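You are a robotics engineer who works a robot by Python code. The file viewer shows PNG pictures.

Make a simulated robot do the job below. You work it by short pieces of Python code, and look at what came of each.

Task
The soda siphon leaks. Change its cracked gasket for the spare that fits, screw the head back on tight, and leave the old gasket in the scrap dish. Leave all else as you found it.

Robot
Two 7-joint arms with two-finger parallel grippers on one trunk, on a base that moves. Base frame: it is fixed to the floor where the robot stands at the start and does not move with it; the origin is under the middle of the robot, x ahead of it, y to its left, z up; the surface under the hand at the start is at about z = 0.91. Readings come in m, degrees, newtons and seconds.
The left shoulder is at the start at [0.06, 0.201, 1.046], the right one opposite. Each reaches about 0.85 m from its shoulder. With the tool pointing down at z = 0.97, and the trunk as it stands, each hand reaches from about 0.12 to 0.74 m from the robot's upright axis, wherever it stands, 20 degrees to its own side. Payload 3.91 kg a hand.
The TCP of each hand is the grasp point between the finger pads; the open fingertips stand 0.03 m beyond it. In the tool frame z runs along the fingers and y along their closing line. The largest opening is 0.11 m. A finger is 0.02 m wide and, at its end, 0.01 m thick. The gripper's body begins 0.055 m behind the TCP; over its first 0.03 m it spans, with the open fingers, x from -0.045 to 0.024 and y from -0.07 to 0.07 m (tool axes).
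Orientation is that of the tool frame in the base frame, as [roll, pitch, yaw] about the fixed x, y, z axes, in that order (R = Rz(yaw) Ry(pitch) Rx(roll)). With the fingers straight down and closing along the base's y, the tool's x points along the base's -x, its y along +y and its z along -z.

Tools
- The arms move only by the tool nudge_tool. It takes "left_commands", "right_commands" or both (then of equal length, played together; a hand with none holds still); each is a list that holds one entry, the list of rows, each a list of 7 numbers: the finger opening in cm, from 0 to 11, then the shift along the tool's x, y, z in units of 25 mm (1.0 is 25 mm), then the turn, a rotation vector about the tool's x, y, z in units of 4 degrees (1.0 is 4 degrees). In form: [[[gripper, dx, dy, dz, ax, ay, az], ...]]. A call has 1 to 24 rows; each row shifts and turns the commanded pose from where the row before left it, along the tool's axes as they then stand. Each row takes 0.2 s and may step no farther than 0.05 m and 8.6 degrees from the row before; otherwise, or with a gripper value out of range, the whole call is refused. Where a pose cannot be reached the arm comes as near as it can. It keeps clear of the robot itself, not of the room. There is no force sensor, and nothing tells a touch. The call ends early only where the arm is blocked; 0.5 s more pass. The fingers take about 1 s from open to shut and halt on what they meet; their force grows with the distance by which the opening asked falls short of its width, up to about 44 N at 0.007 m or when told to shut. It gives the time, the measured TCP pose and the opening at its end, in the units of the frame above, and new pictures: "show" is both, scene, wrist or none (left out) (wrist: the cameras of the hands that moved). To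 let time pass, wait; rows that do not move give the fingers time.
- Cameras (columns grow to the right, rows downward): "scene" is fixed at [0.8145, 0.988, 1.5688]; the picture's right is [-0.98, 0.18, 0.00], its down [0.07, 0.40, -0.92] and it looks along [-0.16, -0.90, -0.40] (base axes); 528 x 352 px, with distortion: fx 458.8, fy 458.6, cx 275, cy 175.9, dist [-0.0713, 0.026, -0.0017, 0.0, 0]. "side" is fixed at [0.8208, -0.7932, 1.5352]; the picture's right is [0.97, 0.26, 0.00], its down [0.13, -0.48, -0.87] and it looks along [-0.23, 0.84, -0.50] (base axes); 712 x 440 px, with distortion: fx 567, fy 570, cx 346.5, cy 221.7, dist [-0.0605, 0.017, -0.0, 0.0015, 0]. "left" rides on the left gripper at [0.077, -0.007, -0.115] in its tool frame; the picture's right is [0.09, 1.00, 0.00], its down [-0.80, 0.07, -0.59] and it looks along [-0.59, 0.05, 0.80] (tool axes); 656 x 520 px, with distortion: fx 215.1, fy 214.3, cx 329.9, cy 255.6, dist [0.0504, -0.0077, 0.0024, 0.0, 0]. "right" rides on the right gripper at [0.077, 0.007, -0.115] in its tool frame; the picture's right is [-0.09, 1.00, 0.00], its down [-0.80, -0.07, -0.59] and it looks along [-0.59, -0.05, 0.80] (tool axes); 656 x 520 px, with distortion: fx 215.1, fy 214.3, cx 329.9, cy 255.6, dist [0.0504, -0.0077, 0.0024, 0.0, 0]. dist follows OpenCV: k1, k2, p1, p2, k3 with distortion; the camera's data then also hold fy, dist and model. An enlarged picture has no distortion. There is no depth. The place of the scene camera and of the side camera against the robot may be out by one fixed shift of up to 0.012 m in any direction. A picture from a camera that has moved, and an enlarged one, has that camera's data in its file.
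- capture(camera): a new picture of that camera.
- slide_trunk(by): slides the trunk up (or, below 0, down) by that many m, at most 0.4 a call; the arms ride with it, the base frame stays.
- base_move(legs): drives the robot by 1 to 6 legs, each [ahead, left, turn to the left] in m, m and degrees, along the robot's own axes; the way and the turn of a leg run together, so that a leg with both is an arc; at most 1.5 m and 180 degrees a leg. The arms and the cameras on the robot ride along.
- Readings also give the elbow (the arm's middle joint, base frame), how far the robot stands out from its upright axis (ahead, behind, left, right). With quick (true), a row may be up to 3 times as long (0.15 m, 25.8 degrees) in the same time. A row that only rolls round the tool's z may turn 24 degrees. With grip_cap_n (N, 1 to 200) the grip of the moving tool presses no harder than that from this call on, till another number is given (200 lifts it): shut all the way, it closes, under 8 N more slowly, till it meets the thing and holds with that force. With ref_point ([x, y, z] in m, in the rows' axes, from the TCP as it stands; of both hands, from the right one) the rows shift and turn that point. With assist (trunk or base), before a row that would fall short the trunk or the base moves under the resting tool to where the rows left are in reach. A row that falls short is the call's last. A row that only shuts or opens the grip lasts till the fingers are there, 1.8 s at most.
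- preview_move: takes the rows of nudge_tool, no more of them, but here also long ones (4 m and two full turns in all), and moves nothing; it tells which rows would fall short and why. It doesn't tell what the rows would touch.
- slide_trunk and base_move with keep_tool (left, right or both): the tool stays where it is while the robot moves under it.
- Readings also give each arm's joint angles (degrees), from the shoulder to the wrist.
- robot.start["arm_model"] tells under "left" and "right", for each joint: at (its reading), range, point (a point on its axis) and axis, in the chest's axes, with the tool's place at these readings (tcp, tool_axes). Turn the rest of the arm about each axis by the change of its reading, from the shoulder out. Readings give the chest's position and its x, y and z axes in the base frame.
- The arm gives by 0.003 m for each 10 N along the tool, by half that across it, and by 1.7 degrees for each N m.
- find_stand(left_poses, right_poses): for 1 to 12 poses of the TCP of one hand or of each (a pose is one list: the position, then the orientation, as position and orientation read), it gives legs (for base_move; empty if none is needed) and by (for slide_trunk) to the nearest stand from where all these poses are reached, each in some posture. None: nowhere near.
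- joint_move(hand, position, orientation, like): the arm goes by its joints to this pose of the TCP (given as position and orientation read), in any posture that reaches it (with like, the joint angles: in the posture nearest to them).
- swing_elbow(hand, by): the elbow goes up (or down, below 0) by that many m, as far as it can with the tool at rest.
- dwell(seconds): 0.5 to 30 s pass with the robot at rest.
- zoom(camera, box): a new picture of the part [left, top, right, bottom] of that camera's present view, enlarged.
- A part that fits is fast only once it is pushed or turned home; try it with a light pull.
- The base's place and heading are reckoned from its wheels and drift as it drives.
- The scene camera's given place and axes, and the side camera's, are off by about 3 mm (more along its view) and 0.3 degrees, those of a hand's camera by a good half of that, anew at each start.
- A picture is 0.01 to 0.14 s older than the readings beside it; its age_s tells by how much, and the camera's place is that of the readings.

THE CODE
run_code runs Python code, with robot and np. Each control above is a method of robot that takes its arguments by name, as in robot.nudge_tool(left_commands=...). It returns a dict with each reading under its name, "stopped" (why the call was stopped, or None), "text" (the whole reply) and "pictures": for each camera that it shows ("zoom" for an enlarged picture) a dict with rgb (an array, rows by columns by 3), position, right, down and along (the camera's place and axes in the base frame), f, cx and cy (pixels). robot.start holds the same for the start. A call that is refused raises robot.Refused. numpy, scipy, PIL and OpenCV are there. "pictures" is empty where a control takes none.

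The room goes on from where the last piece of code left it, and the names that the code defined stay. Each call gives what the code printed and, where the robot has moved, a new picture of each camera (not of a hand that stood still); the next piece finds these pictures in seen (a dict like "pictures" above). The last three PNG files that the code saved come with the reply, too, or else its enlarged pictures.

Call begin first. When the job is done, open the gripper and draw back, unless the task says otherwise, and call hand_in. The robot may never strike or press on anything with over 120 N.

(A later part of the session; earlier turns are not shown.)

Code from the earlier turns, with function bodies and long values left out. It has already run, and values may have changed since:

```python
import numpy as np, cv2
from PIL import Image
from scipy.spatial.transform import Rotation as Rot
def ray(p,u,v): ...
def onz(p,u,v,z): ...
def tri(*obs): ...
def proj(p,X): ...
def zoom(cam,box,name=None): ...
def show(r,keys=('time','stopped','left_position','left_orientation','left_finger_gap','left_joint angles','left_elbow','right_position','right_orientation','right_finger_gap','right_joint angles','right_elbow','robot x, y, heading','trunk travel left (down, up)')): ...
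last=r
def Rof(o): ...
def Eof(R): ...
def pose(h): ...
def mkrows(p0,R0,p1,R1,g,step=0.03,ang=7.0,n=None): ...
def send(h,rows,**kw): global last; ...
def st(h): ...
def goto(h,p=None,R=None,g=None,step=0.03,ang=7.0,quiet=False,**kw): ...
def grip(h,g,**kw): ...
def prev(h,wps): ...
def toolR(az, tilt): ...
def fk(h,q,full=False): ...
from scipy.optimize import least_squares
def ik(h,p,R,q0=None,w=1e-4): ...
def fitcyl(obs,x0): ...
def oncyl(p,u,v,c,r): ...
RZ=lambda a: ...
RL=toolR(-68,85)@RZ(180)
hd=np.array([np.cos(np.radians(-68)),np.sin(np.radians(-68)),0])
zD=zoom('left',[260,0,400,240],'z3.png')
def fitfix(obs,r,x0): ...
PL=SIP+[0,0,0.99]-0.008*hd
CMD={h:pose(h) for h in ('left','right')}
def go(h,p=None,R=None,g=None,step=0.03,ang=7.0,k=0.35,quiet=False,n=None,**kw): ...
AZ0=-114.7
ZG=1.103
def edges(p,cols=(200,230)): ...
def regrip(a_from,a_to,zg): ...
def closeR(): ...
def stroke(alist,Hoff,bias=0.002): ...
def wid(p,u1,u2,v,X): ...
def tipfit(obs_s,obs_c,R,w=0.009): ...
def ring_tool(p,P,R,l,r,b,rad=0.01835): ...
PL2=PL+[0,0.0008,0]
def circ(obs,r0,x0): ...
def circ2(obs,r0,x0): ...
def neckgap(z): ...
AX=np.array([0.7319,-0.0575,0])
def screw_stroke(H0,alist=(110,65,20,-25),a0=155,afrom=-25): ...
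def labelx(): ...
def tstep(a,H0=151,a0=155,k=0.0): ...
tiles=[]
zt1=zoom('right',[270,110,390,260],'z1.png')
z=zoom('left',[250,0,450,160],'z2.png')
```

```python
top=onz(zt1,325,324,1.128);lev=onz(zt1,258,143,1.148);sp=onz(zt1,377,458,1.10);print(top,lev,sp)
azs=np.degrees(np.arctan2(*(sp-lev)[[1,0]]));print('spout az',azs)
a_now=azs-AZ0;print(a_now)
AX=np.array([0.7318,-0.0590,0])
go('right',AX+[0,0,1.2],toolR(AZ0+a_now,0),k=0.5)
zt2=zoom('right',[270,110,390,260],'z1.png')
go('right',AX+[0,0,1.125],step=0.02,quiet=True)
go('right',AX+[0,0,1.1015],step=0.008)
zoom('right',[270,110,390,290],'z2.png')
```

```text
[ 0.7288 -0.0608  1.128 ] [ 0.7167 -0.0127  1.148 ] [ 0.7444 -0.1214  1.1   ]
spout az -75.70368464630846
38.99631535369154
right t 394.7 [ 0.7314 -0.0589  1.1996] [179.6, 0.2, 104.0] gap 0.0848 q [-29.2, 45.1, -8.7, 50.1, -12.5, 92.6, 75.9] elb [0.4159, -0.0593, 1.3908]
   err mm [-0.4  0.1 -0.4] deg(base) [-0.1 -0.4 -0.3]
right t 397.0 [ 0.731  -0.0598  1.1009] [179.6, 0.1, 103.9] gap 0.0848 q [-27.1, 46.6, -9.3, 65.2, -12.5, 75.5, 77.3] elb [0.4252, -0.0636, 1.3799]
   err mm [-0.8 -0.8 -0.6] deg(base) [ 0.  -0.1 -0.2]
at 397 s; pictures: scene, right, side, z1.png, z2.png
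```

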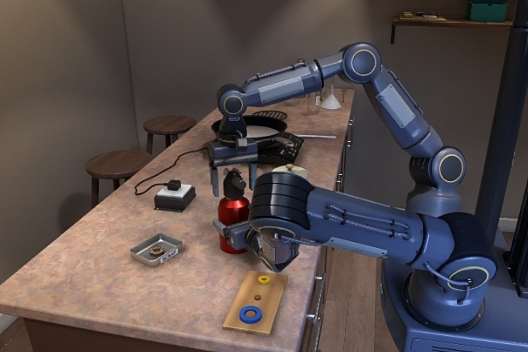

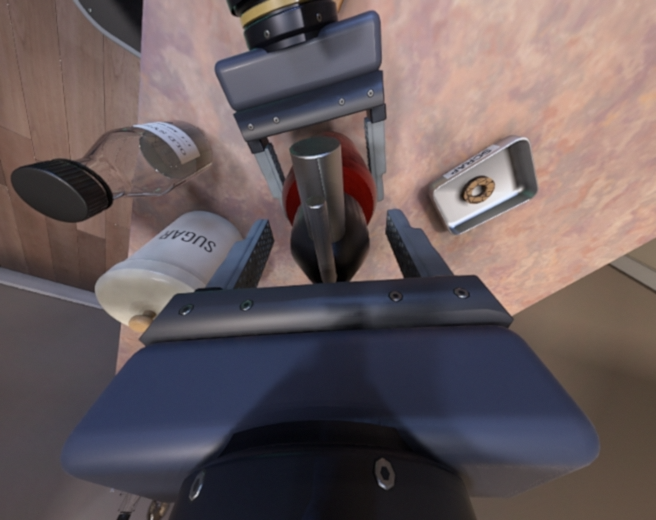

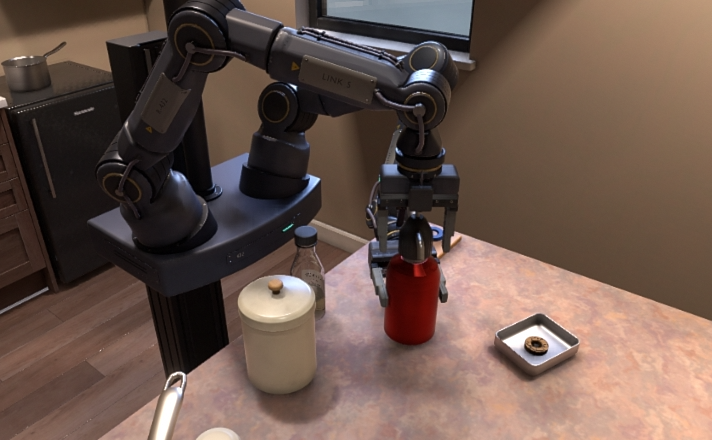

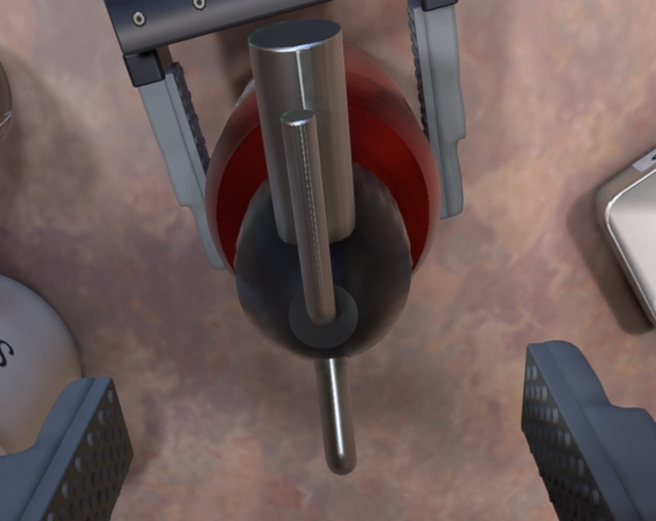

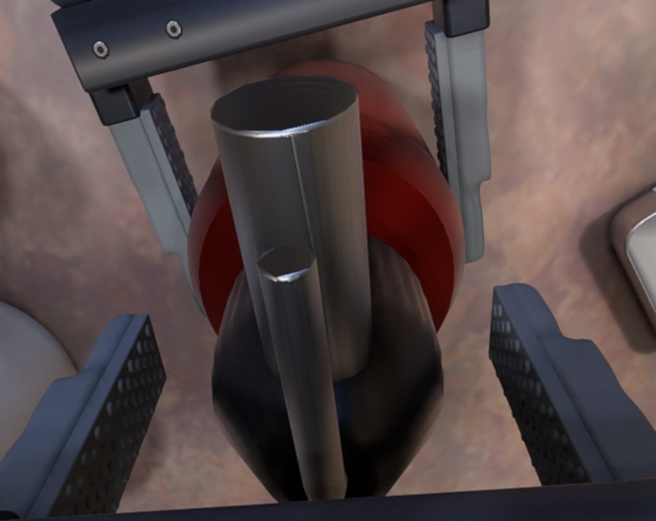

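```python
closeR()
tiles=[]
for a in (39,35,31,27): 
    tstep(a,H0=-141,a0=39,k=0.0)
    if last['stopped']: break
Image.fromarray(np.hstack(tiles[-5:])).save('z1.png')
```

```text
right t 397.7 [ 0.731  -0.0599  1.1012] [179.7, 0.1, 103.9] gap 0.058 q [-27.0, 46.7, -9.3, 65.1, -12.5, 75.7, 77.3] elb [0.4252, -0.0636, 1.3799]
right t 398.7 [ 0.7323 -0.0589  1.1002] [179.6, 0.1, 103.9] gap 0.0518 q [-27.0, 46.8, -9.3, 64.8, -12.5, 75.8, 77.2] elb [0.4246, -0.0651, 1.3821]
right t 399.2 [ 0.7323 -0.0589  1.1002] [179.6, 0.1, 103.9] gap 0.0515 q [-27.0, 46.8, -9.3, 64.8, -12.5, 75.8, 77.2] elb [0.4246, -0.0651, 1.3821]
39 -141 (339, 423, 84) [0.7324, -0.0589, 1.1002] lag [ 0.  -0.4 -0.3] left [ 0.1  0.1 -0.3] 0.0513 0.0855 77.1 None
35 -145 (339, 423, 84) [0.732, -0.0583, 1.0998] lag [-0.1 -0.3  1.9] left [ 0.1  0.1 -1.5] 0.0513 0.0855 78.7 None
31 -149 (337, 422, 85) [0.7336, -0.0588, 1.1008] lag [ 0.  -0.1  1.2] left [-0.   0.1 -1.5] 0.0517 0.0845 83.0 None
27 -153 (337, 423, 86) [0.7334, -0.0592, 1.1009] lag [0.2 0.  2. ] left [ 0.  -0.  -1.6] 0.0515 0.0844 85.9 None
at 402 s; pictures: scene, right, side, z1.png
```

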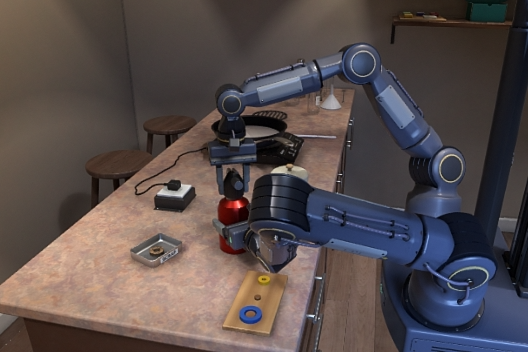

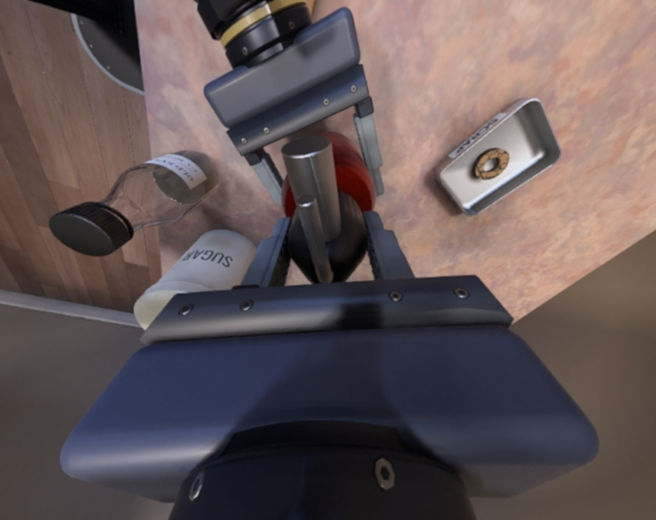

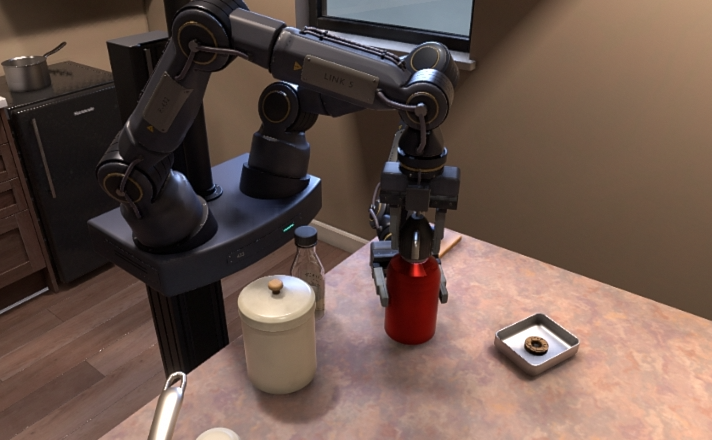

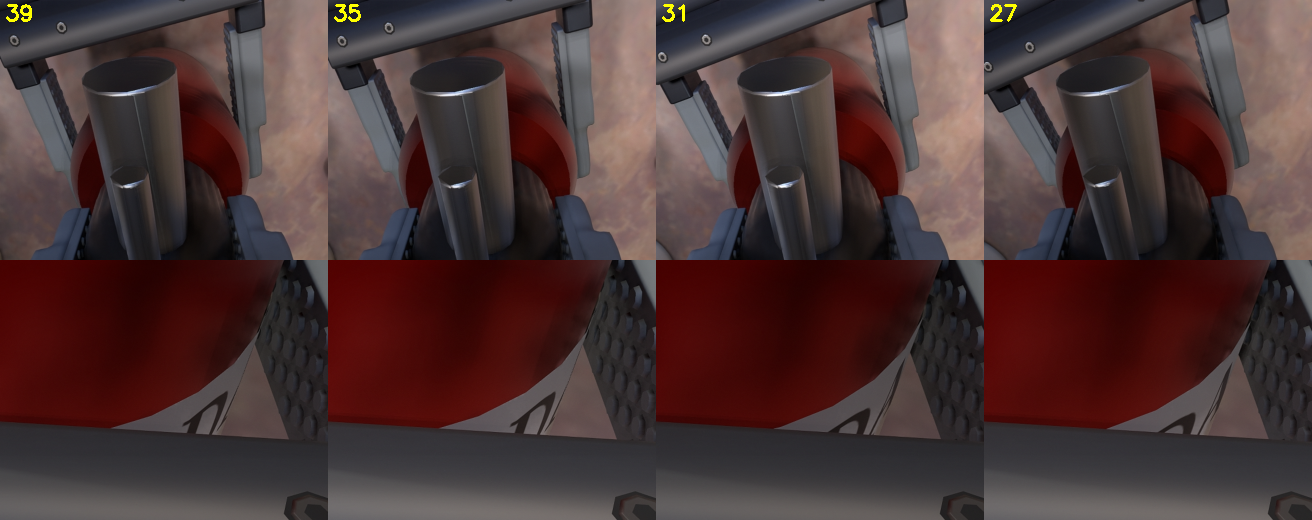

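```python
go('right',CMD['right'][0],toolR(AZ0+30,0),ang=2,k=0)
grip('right',8.5)
go('right',AX+[0,0,1.21],toolR(AZ0+30,0),step=0.02,k=0.6)
z=zoom('left',[250,0,450,160],'z2.png');print(neckgap(z))
go('right',[0.58,-0.24,1.30],toolR(-40,0),step=0.03,g=11)
grip('left',9.2);grip('left',11)
CMD['left']=(PL2.copy(),RL.copy())
go('left',PL-0.06*hd,RL,step=0.015,quiet=True)
go('left',PL-0.11*hd+[0,0,0.025],RL,step=0.02)
zD2=zoom('left',[260,0,400,280],'z1.png')
```

```text
right t 402.6 [ 0.7324 -0.0593  1.1011] [179.9, -0.2, 95.2] gap 0.0515 q [-28.0, 47.0, -11.1, 64.6, -10.9, 76.0, 85.0] elb [0.4266, -0.0603, 1.3794]
   err mm [ 0.6 -0.3 -0.1] deg(base) [ 0.2 -0.1 -0.1]
right t 403.6 [ 0.7321 -0.0598  1.1027] [-179.9, 0.2, 95.2] gap 0.0855 q [-28.1, 47.1, -11.3, 64.2, -11.1, 76.4, 85.1] elb [0.4244, -0.0566, 1.3833]
right t 405.2 [ 0.7298 -0.0604  1.21  ] [-179.9, 0.2, 95.3] gap 0.0855 q [-30.5, 45.3, -11.4, 48.1, -10.8, 94.7, 83.6] elb [0.4178, -0.052, 1.3919]
   err mm [-2.  -1.4  0. ] deg(base) [-0.2  0.1 -0. ]
(338, 423, 85)
right t 407.5 [ 0.5837 -0.24    1.2992] [179.7, -0.1, 140.4] gap 0.1101 q [-12.3, 23.0, -7.5, 53.9, -17.3, 104.4, 17.9] elb [0.3009, -0.1283, 1.4287]
   err mm [ 3.7  0.  -0.8] deg(base) [ 0.3 -0.1  0.4]
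left t 408.4 [ 0.7302 -0.0511  0.9911] [179.4, -84.9, -67.6] gap 0.0921 q [11.6, 65.2, 24.8, 108.1, 141.9, 49.8, -27.7] elb [0.689, 0.3518, 1.2379]
left t 409.2 [ 0.7301 -0.0515  0.9913] [179.3, -84.8, -67.2] gap 0.1103 q [11.5, 65.2, 24.8, 108.0, 142.0, 49.7, -27.7] elb [0.6865, 0.3505, 1.2363]
left t 411.7 [0.6871 0.0488 1.0167] [179.1, -84.9, -67.3] gap 0.1103 q [22.9, 53.3, 23.6, 127.6, 135.1, 56.2, -27.6] elb [0.6655, 0.4262, 1.2801]
   err mm [-1.6 -0.2  1.7] deg(base) [ 0.1  0.1 -0.2]
at 412 s; pictures: scene, right, left, side, z2.png, z1.png
```

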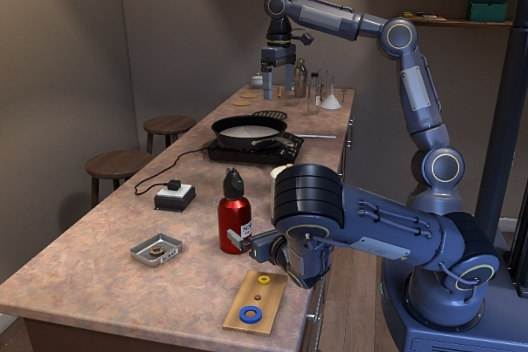

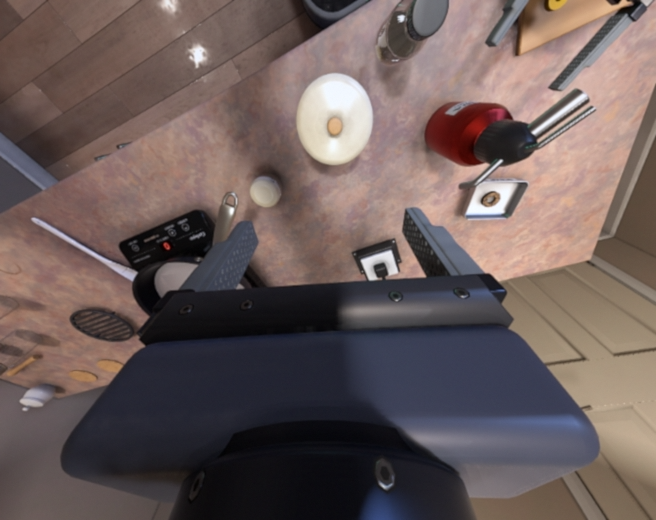

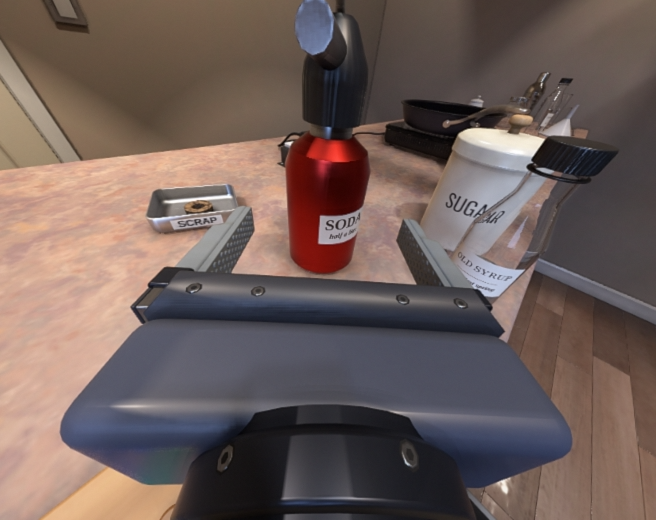

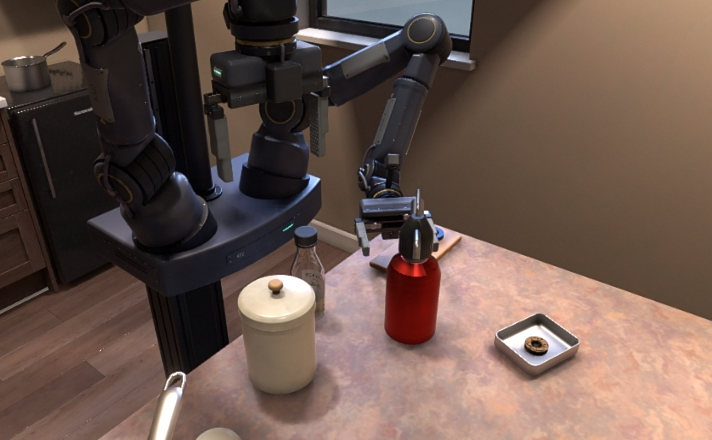

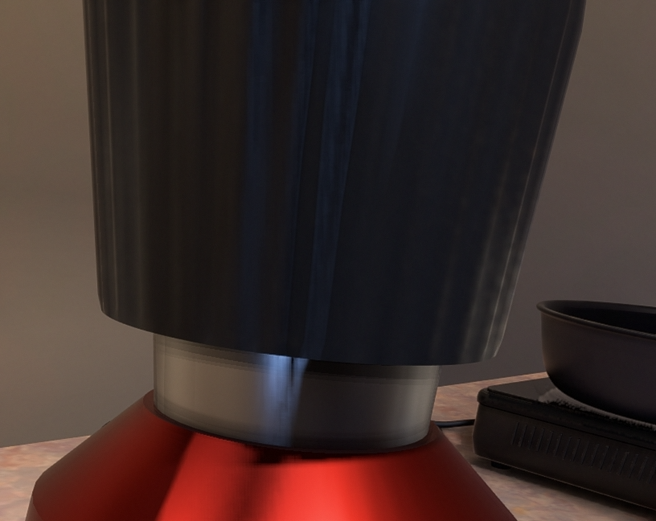

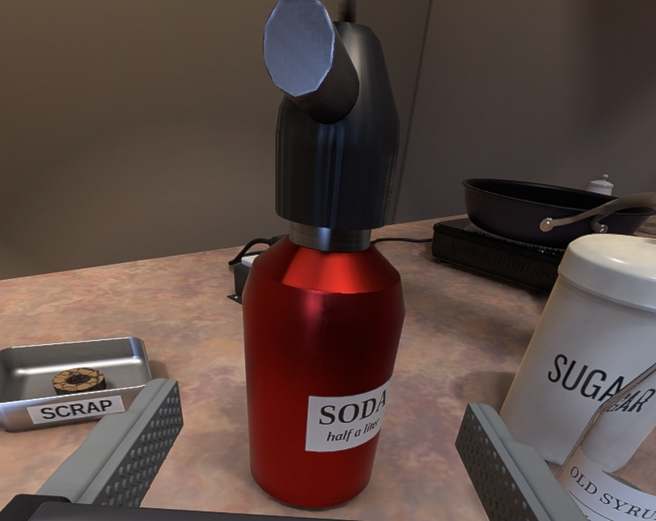

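```python
c=fitfix([(zD2,244,300),(zD2,252,470),(zD2,404,320),(zD2,371,480)],0.043,[0.73,-0.06])[0];print(c)
l2=oncyl(zD2,308,396,c,0.043);c0=fitfix([(zD,223,350),(zD,234,515),(zD,415,360)],0.043,[0.73,-0.06])[0];l0=oncyl(zD,320,462,c0,0.043)
print(c0,np.degrees(np.arctan2(*(l2[:2]-c)[::-1])),np.degrees(np.arctan2(*(l0[:2]-c0)[::-1])))
zdl=zoom('left',[170,185,230,230],'z1.png');zds=zoom('side',[515,328,560,362],'z2.png');zdc=zoom('scene',[140,238,174,264],'z3.png')
```

```text
[ 0.7355 -0.0626]
[ 0.7354 -0.0594] 103.81378150073257 115.88508873002252
at 412 s; pictures: z1.png, z2.png, z3.png
```

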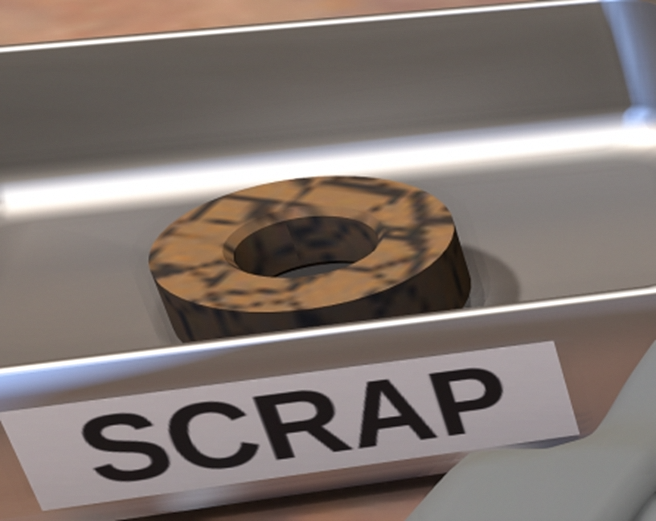

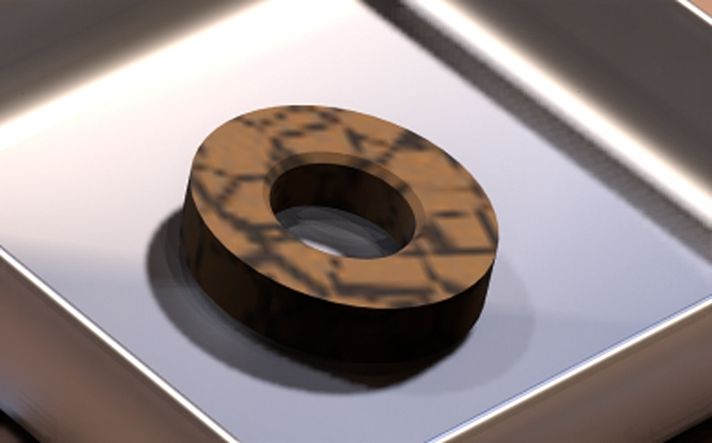

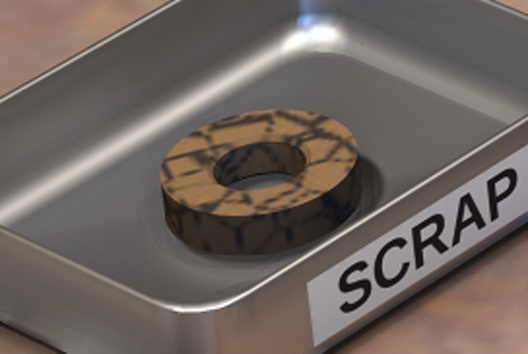

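```python
th=np.linspace(0,2*np.pi,1440)
def ringpts(x,r=0.01845,dz=0):
    R=Rot.from_rotvec([x[3],x[4],0]).as_matrix()
    return x[:3]+(R@np.stack([r*np.cos(th),r*np.sin(th),0*th+dz])).T
def f(x):
    out=[]
    for p,(l,r,t,b) in [(zds,(189,498,105,309)),(zdc,(161,357,109,216))]:
        uv=proj(p,ringpts(x));out+=[uv[:,0].min()-l,uv[:,0].max()-r,uv[:,1].min()-t,uv[:,1].max()-b]
    return out
s=least_squares(f,[0.935,-0.055,0.92,0,0.1],x_scale=[.001]*3+[.05]*2);x=s.x;print(x,np.round(s.fun,1),np.degrees(np.hypot(x[3],x[4])))
b=ringpts(x,dz=-0.009);print('lowest',b[b[:,2].argmin()],'highest bottom',b[b[:,2].argmax()])
zb_s=zoom('side',[375,300,445,352],'z1.png');zb_c=zoom('scene',[210,228,262,262],'z2.png')
```

```text
[ 0.936  -0.054   0.9163 -0.0028  0.0126] [ 3.4  2.4  0.1 -0.2  4.4  4.7  0.7  0.2] 0.7394541560941749
lowest [ 0.9539 -0.05    0.9071] highest bottom [ 0.9178 -0.058   0.9076]
at 412 s; pictures: z1.png, z2.png
```

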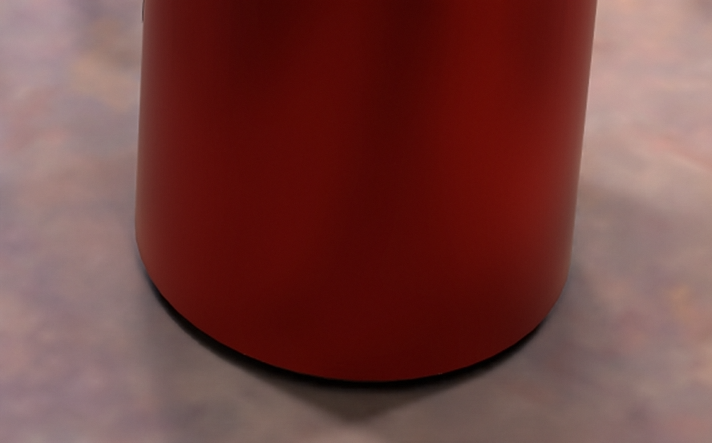

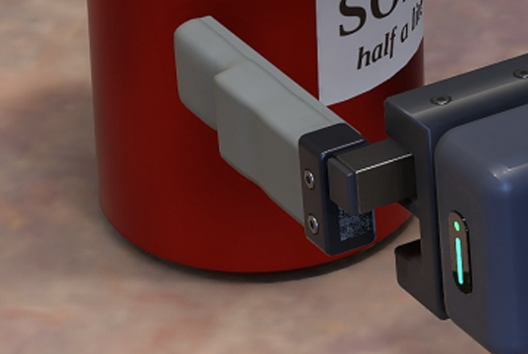

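```python
ptsS=[(189,180),(498,235),(300,105),(390,309),(220,127),(440,152),(470,287),(250,265)]
ptsC=[(161,180),(357,147),(285,109),(232,216),(195,131),(330,191)]
def f(x):
    out=[]
    for p,pp in [(zds,ptsS),(zdc,ptsC)]:
        uv=proj(p,ringpts(x));out+=[np.linalg.norm(uv-q,axis=1).min() for q in pp]
    return out
s=least_squares(f,[0.936,-0.054,0.917,0,0.15],x_scale=[.001]*3+[.05]*2,diff_step=None);x=s.x;print(x,np.round(s.fun,1),np.degrees(np.hypot(x[3],x[4])))
b=ringpts(x,dz=-0.009);print('lowest',b[b[:,2].argmin()],'highest bottom',b[b[:,2].argmax()])
print('bottle foot',circ2([(zb_s,135,570,384),(zb_c,100,None,275)],0.043,[0.73,-0.055,0.906]))
```

```text
[ 0.9359 -0.0542  0.9164 -0.0107  0.0106] [2.9 2.  1.5 0.7 0.4 2.2 1.5 0.7 5.1 5.  0.5 0.1 2.7 1. ] 0.8623980435318249
lowest [ 0.9489 -0.0412  0.9071] highest bottom [ 0.9228 -0.0673  0.9076]
bottle foot (array([ 0.7305, -0.0553,  0.906 ]), array([-1.2,  0.8, -0.1, -0.5,  0.2]))
at 412 s; pictures: none, as the robot has not moved
```

```python
ims=[]
for p in (zds,zdc):
    im=p['rgb'].copy()
    for q in proj(p,ringpts(np.r_[x[:3],0,0]))[::12]: cv2.circle(im,(int(round(q[0])),int(round(q[1]))),1,(0,255,0),-1)
    ims.append(cv2.resize(im,(int(im.shape[1]*400/im.shape[0]),400)))
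Image.fromarray(np.hstack(ims)).save('z1.png')
go('left',[0.66,0.13,1.13],toolR(-72,65)@RZ(180),step=0.025,ang=5)
go('left',[0.62,0.18,1.24],toolR(-72,35)@RZ(180),step=0.025,ang=6)
r=robot.dwell(seconds=2.0);last=r
zoom('scene',[120,140,330,345],'z2.png');zoom('side',[225,170,600,400],'z3.png')
```

```text
left t 413.9 [0.6594 0.1274 1.1308] [-180.0, -64.8, -72.0] gap 0.1103 q [38.1, 7.8, 40.9, 133.9, 94.9, 24.5, 37.9] elb [0.4567, 0.4829, 1.4312]
   err mm [-0.6 -2.6  0.8] deg(base) [0.2 0.1 0. ]
left t 415.6 [0.6193 0.1809 1.2393] [180.0, -34.7, -71.9] gap 0.1103 q [49.5, -22.4, 51.8, 112.5, 26.7, 60.6, 121.6] elb [0.3002, 0.4135, 1.4496]
   err mm [-0.7  0.9 -0.7] deg(base) [0.3 0.1 0.1]
at 418 s; pictures: scene, left, side, z1.png, z2.png, z3.png
```

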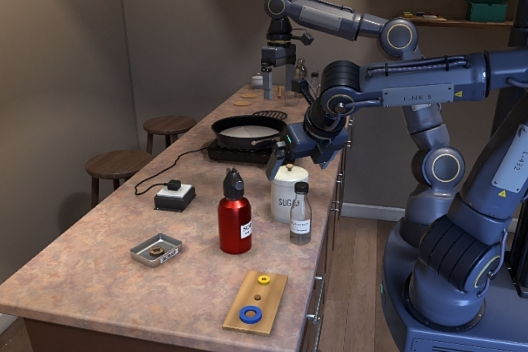

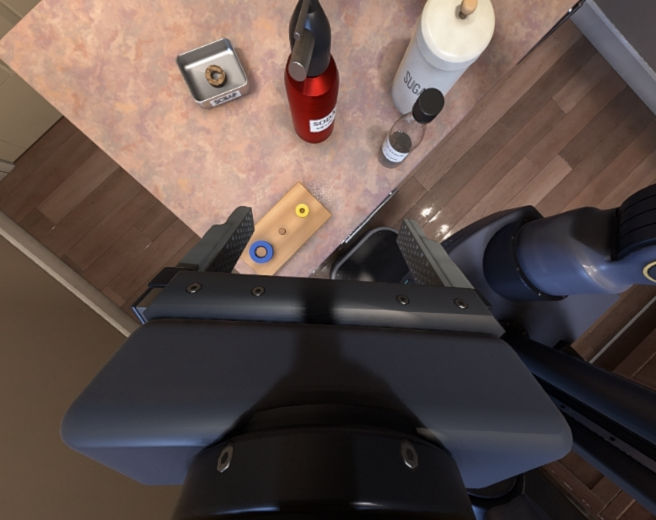

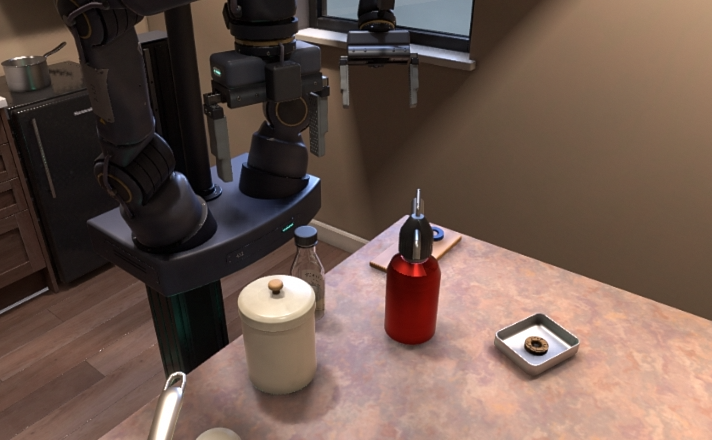

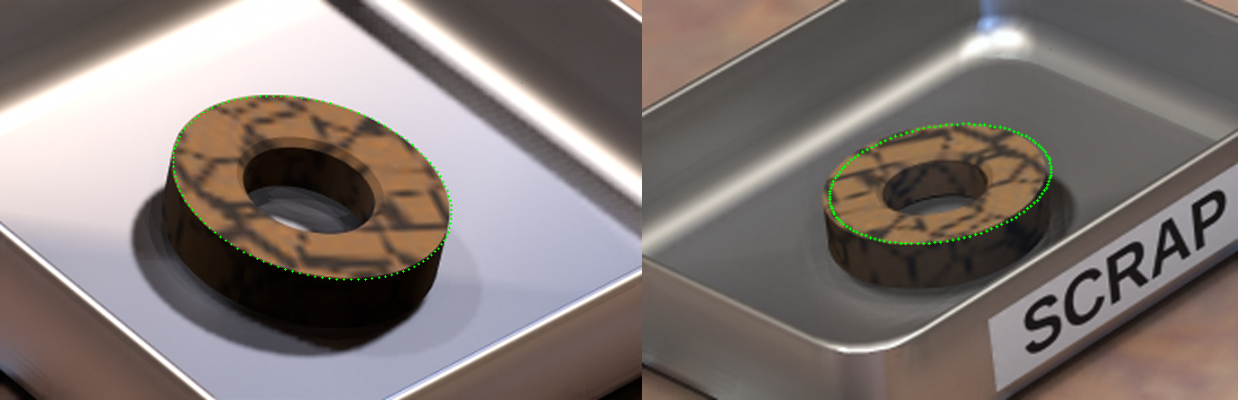

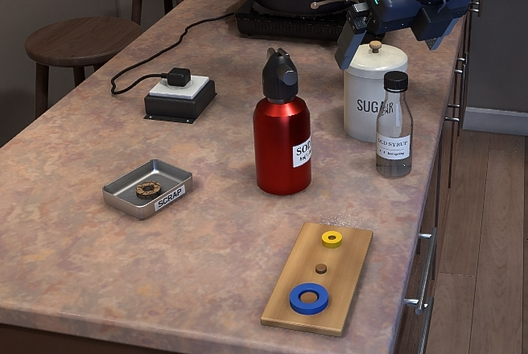

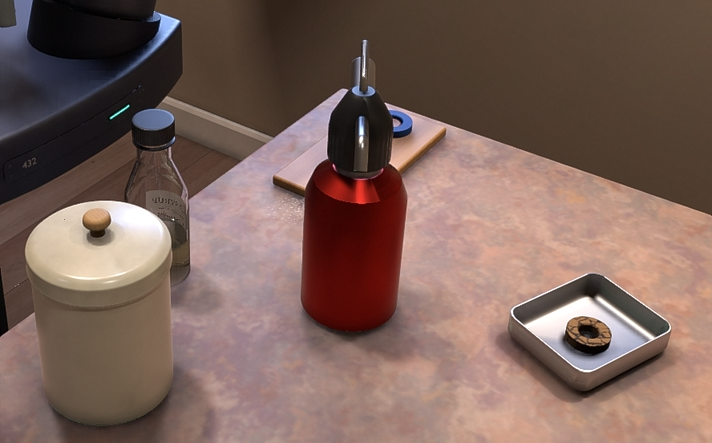

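Request:
hand_in()

```text
Handed in.
```

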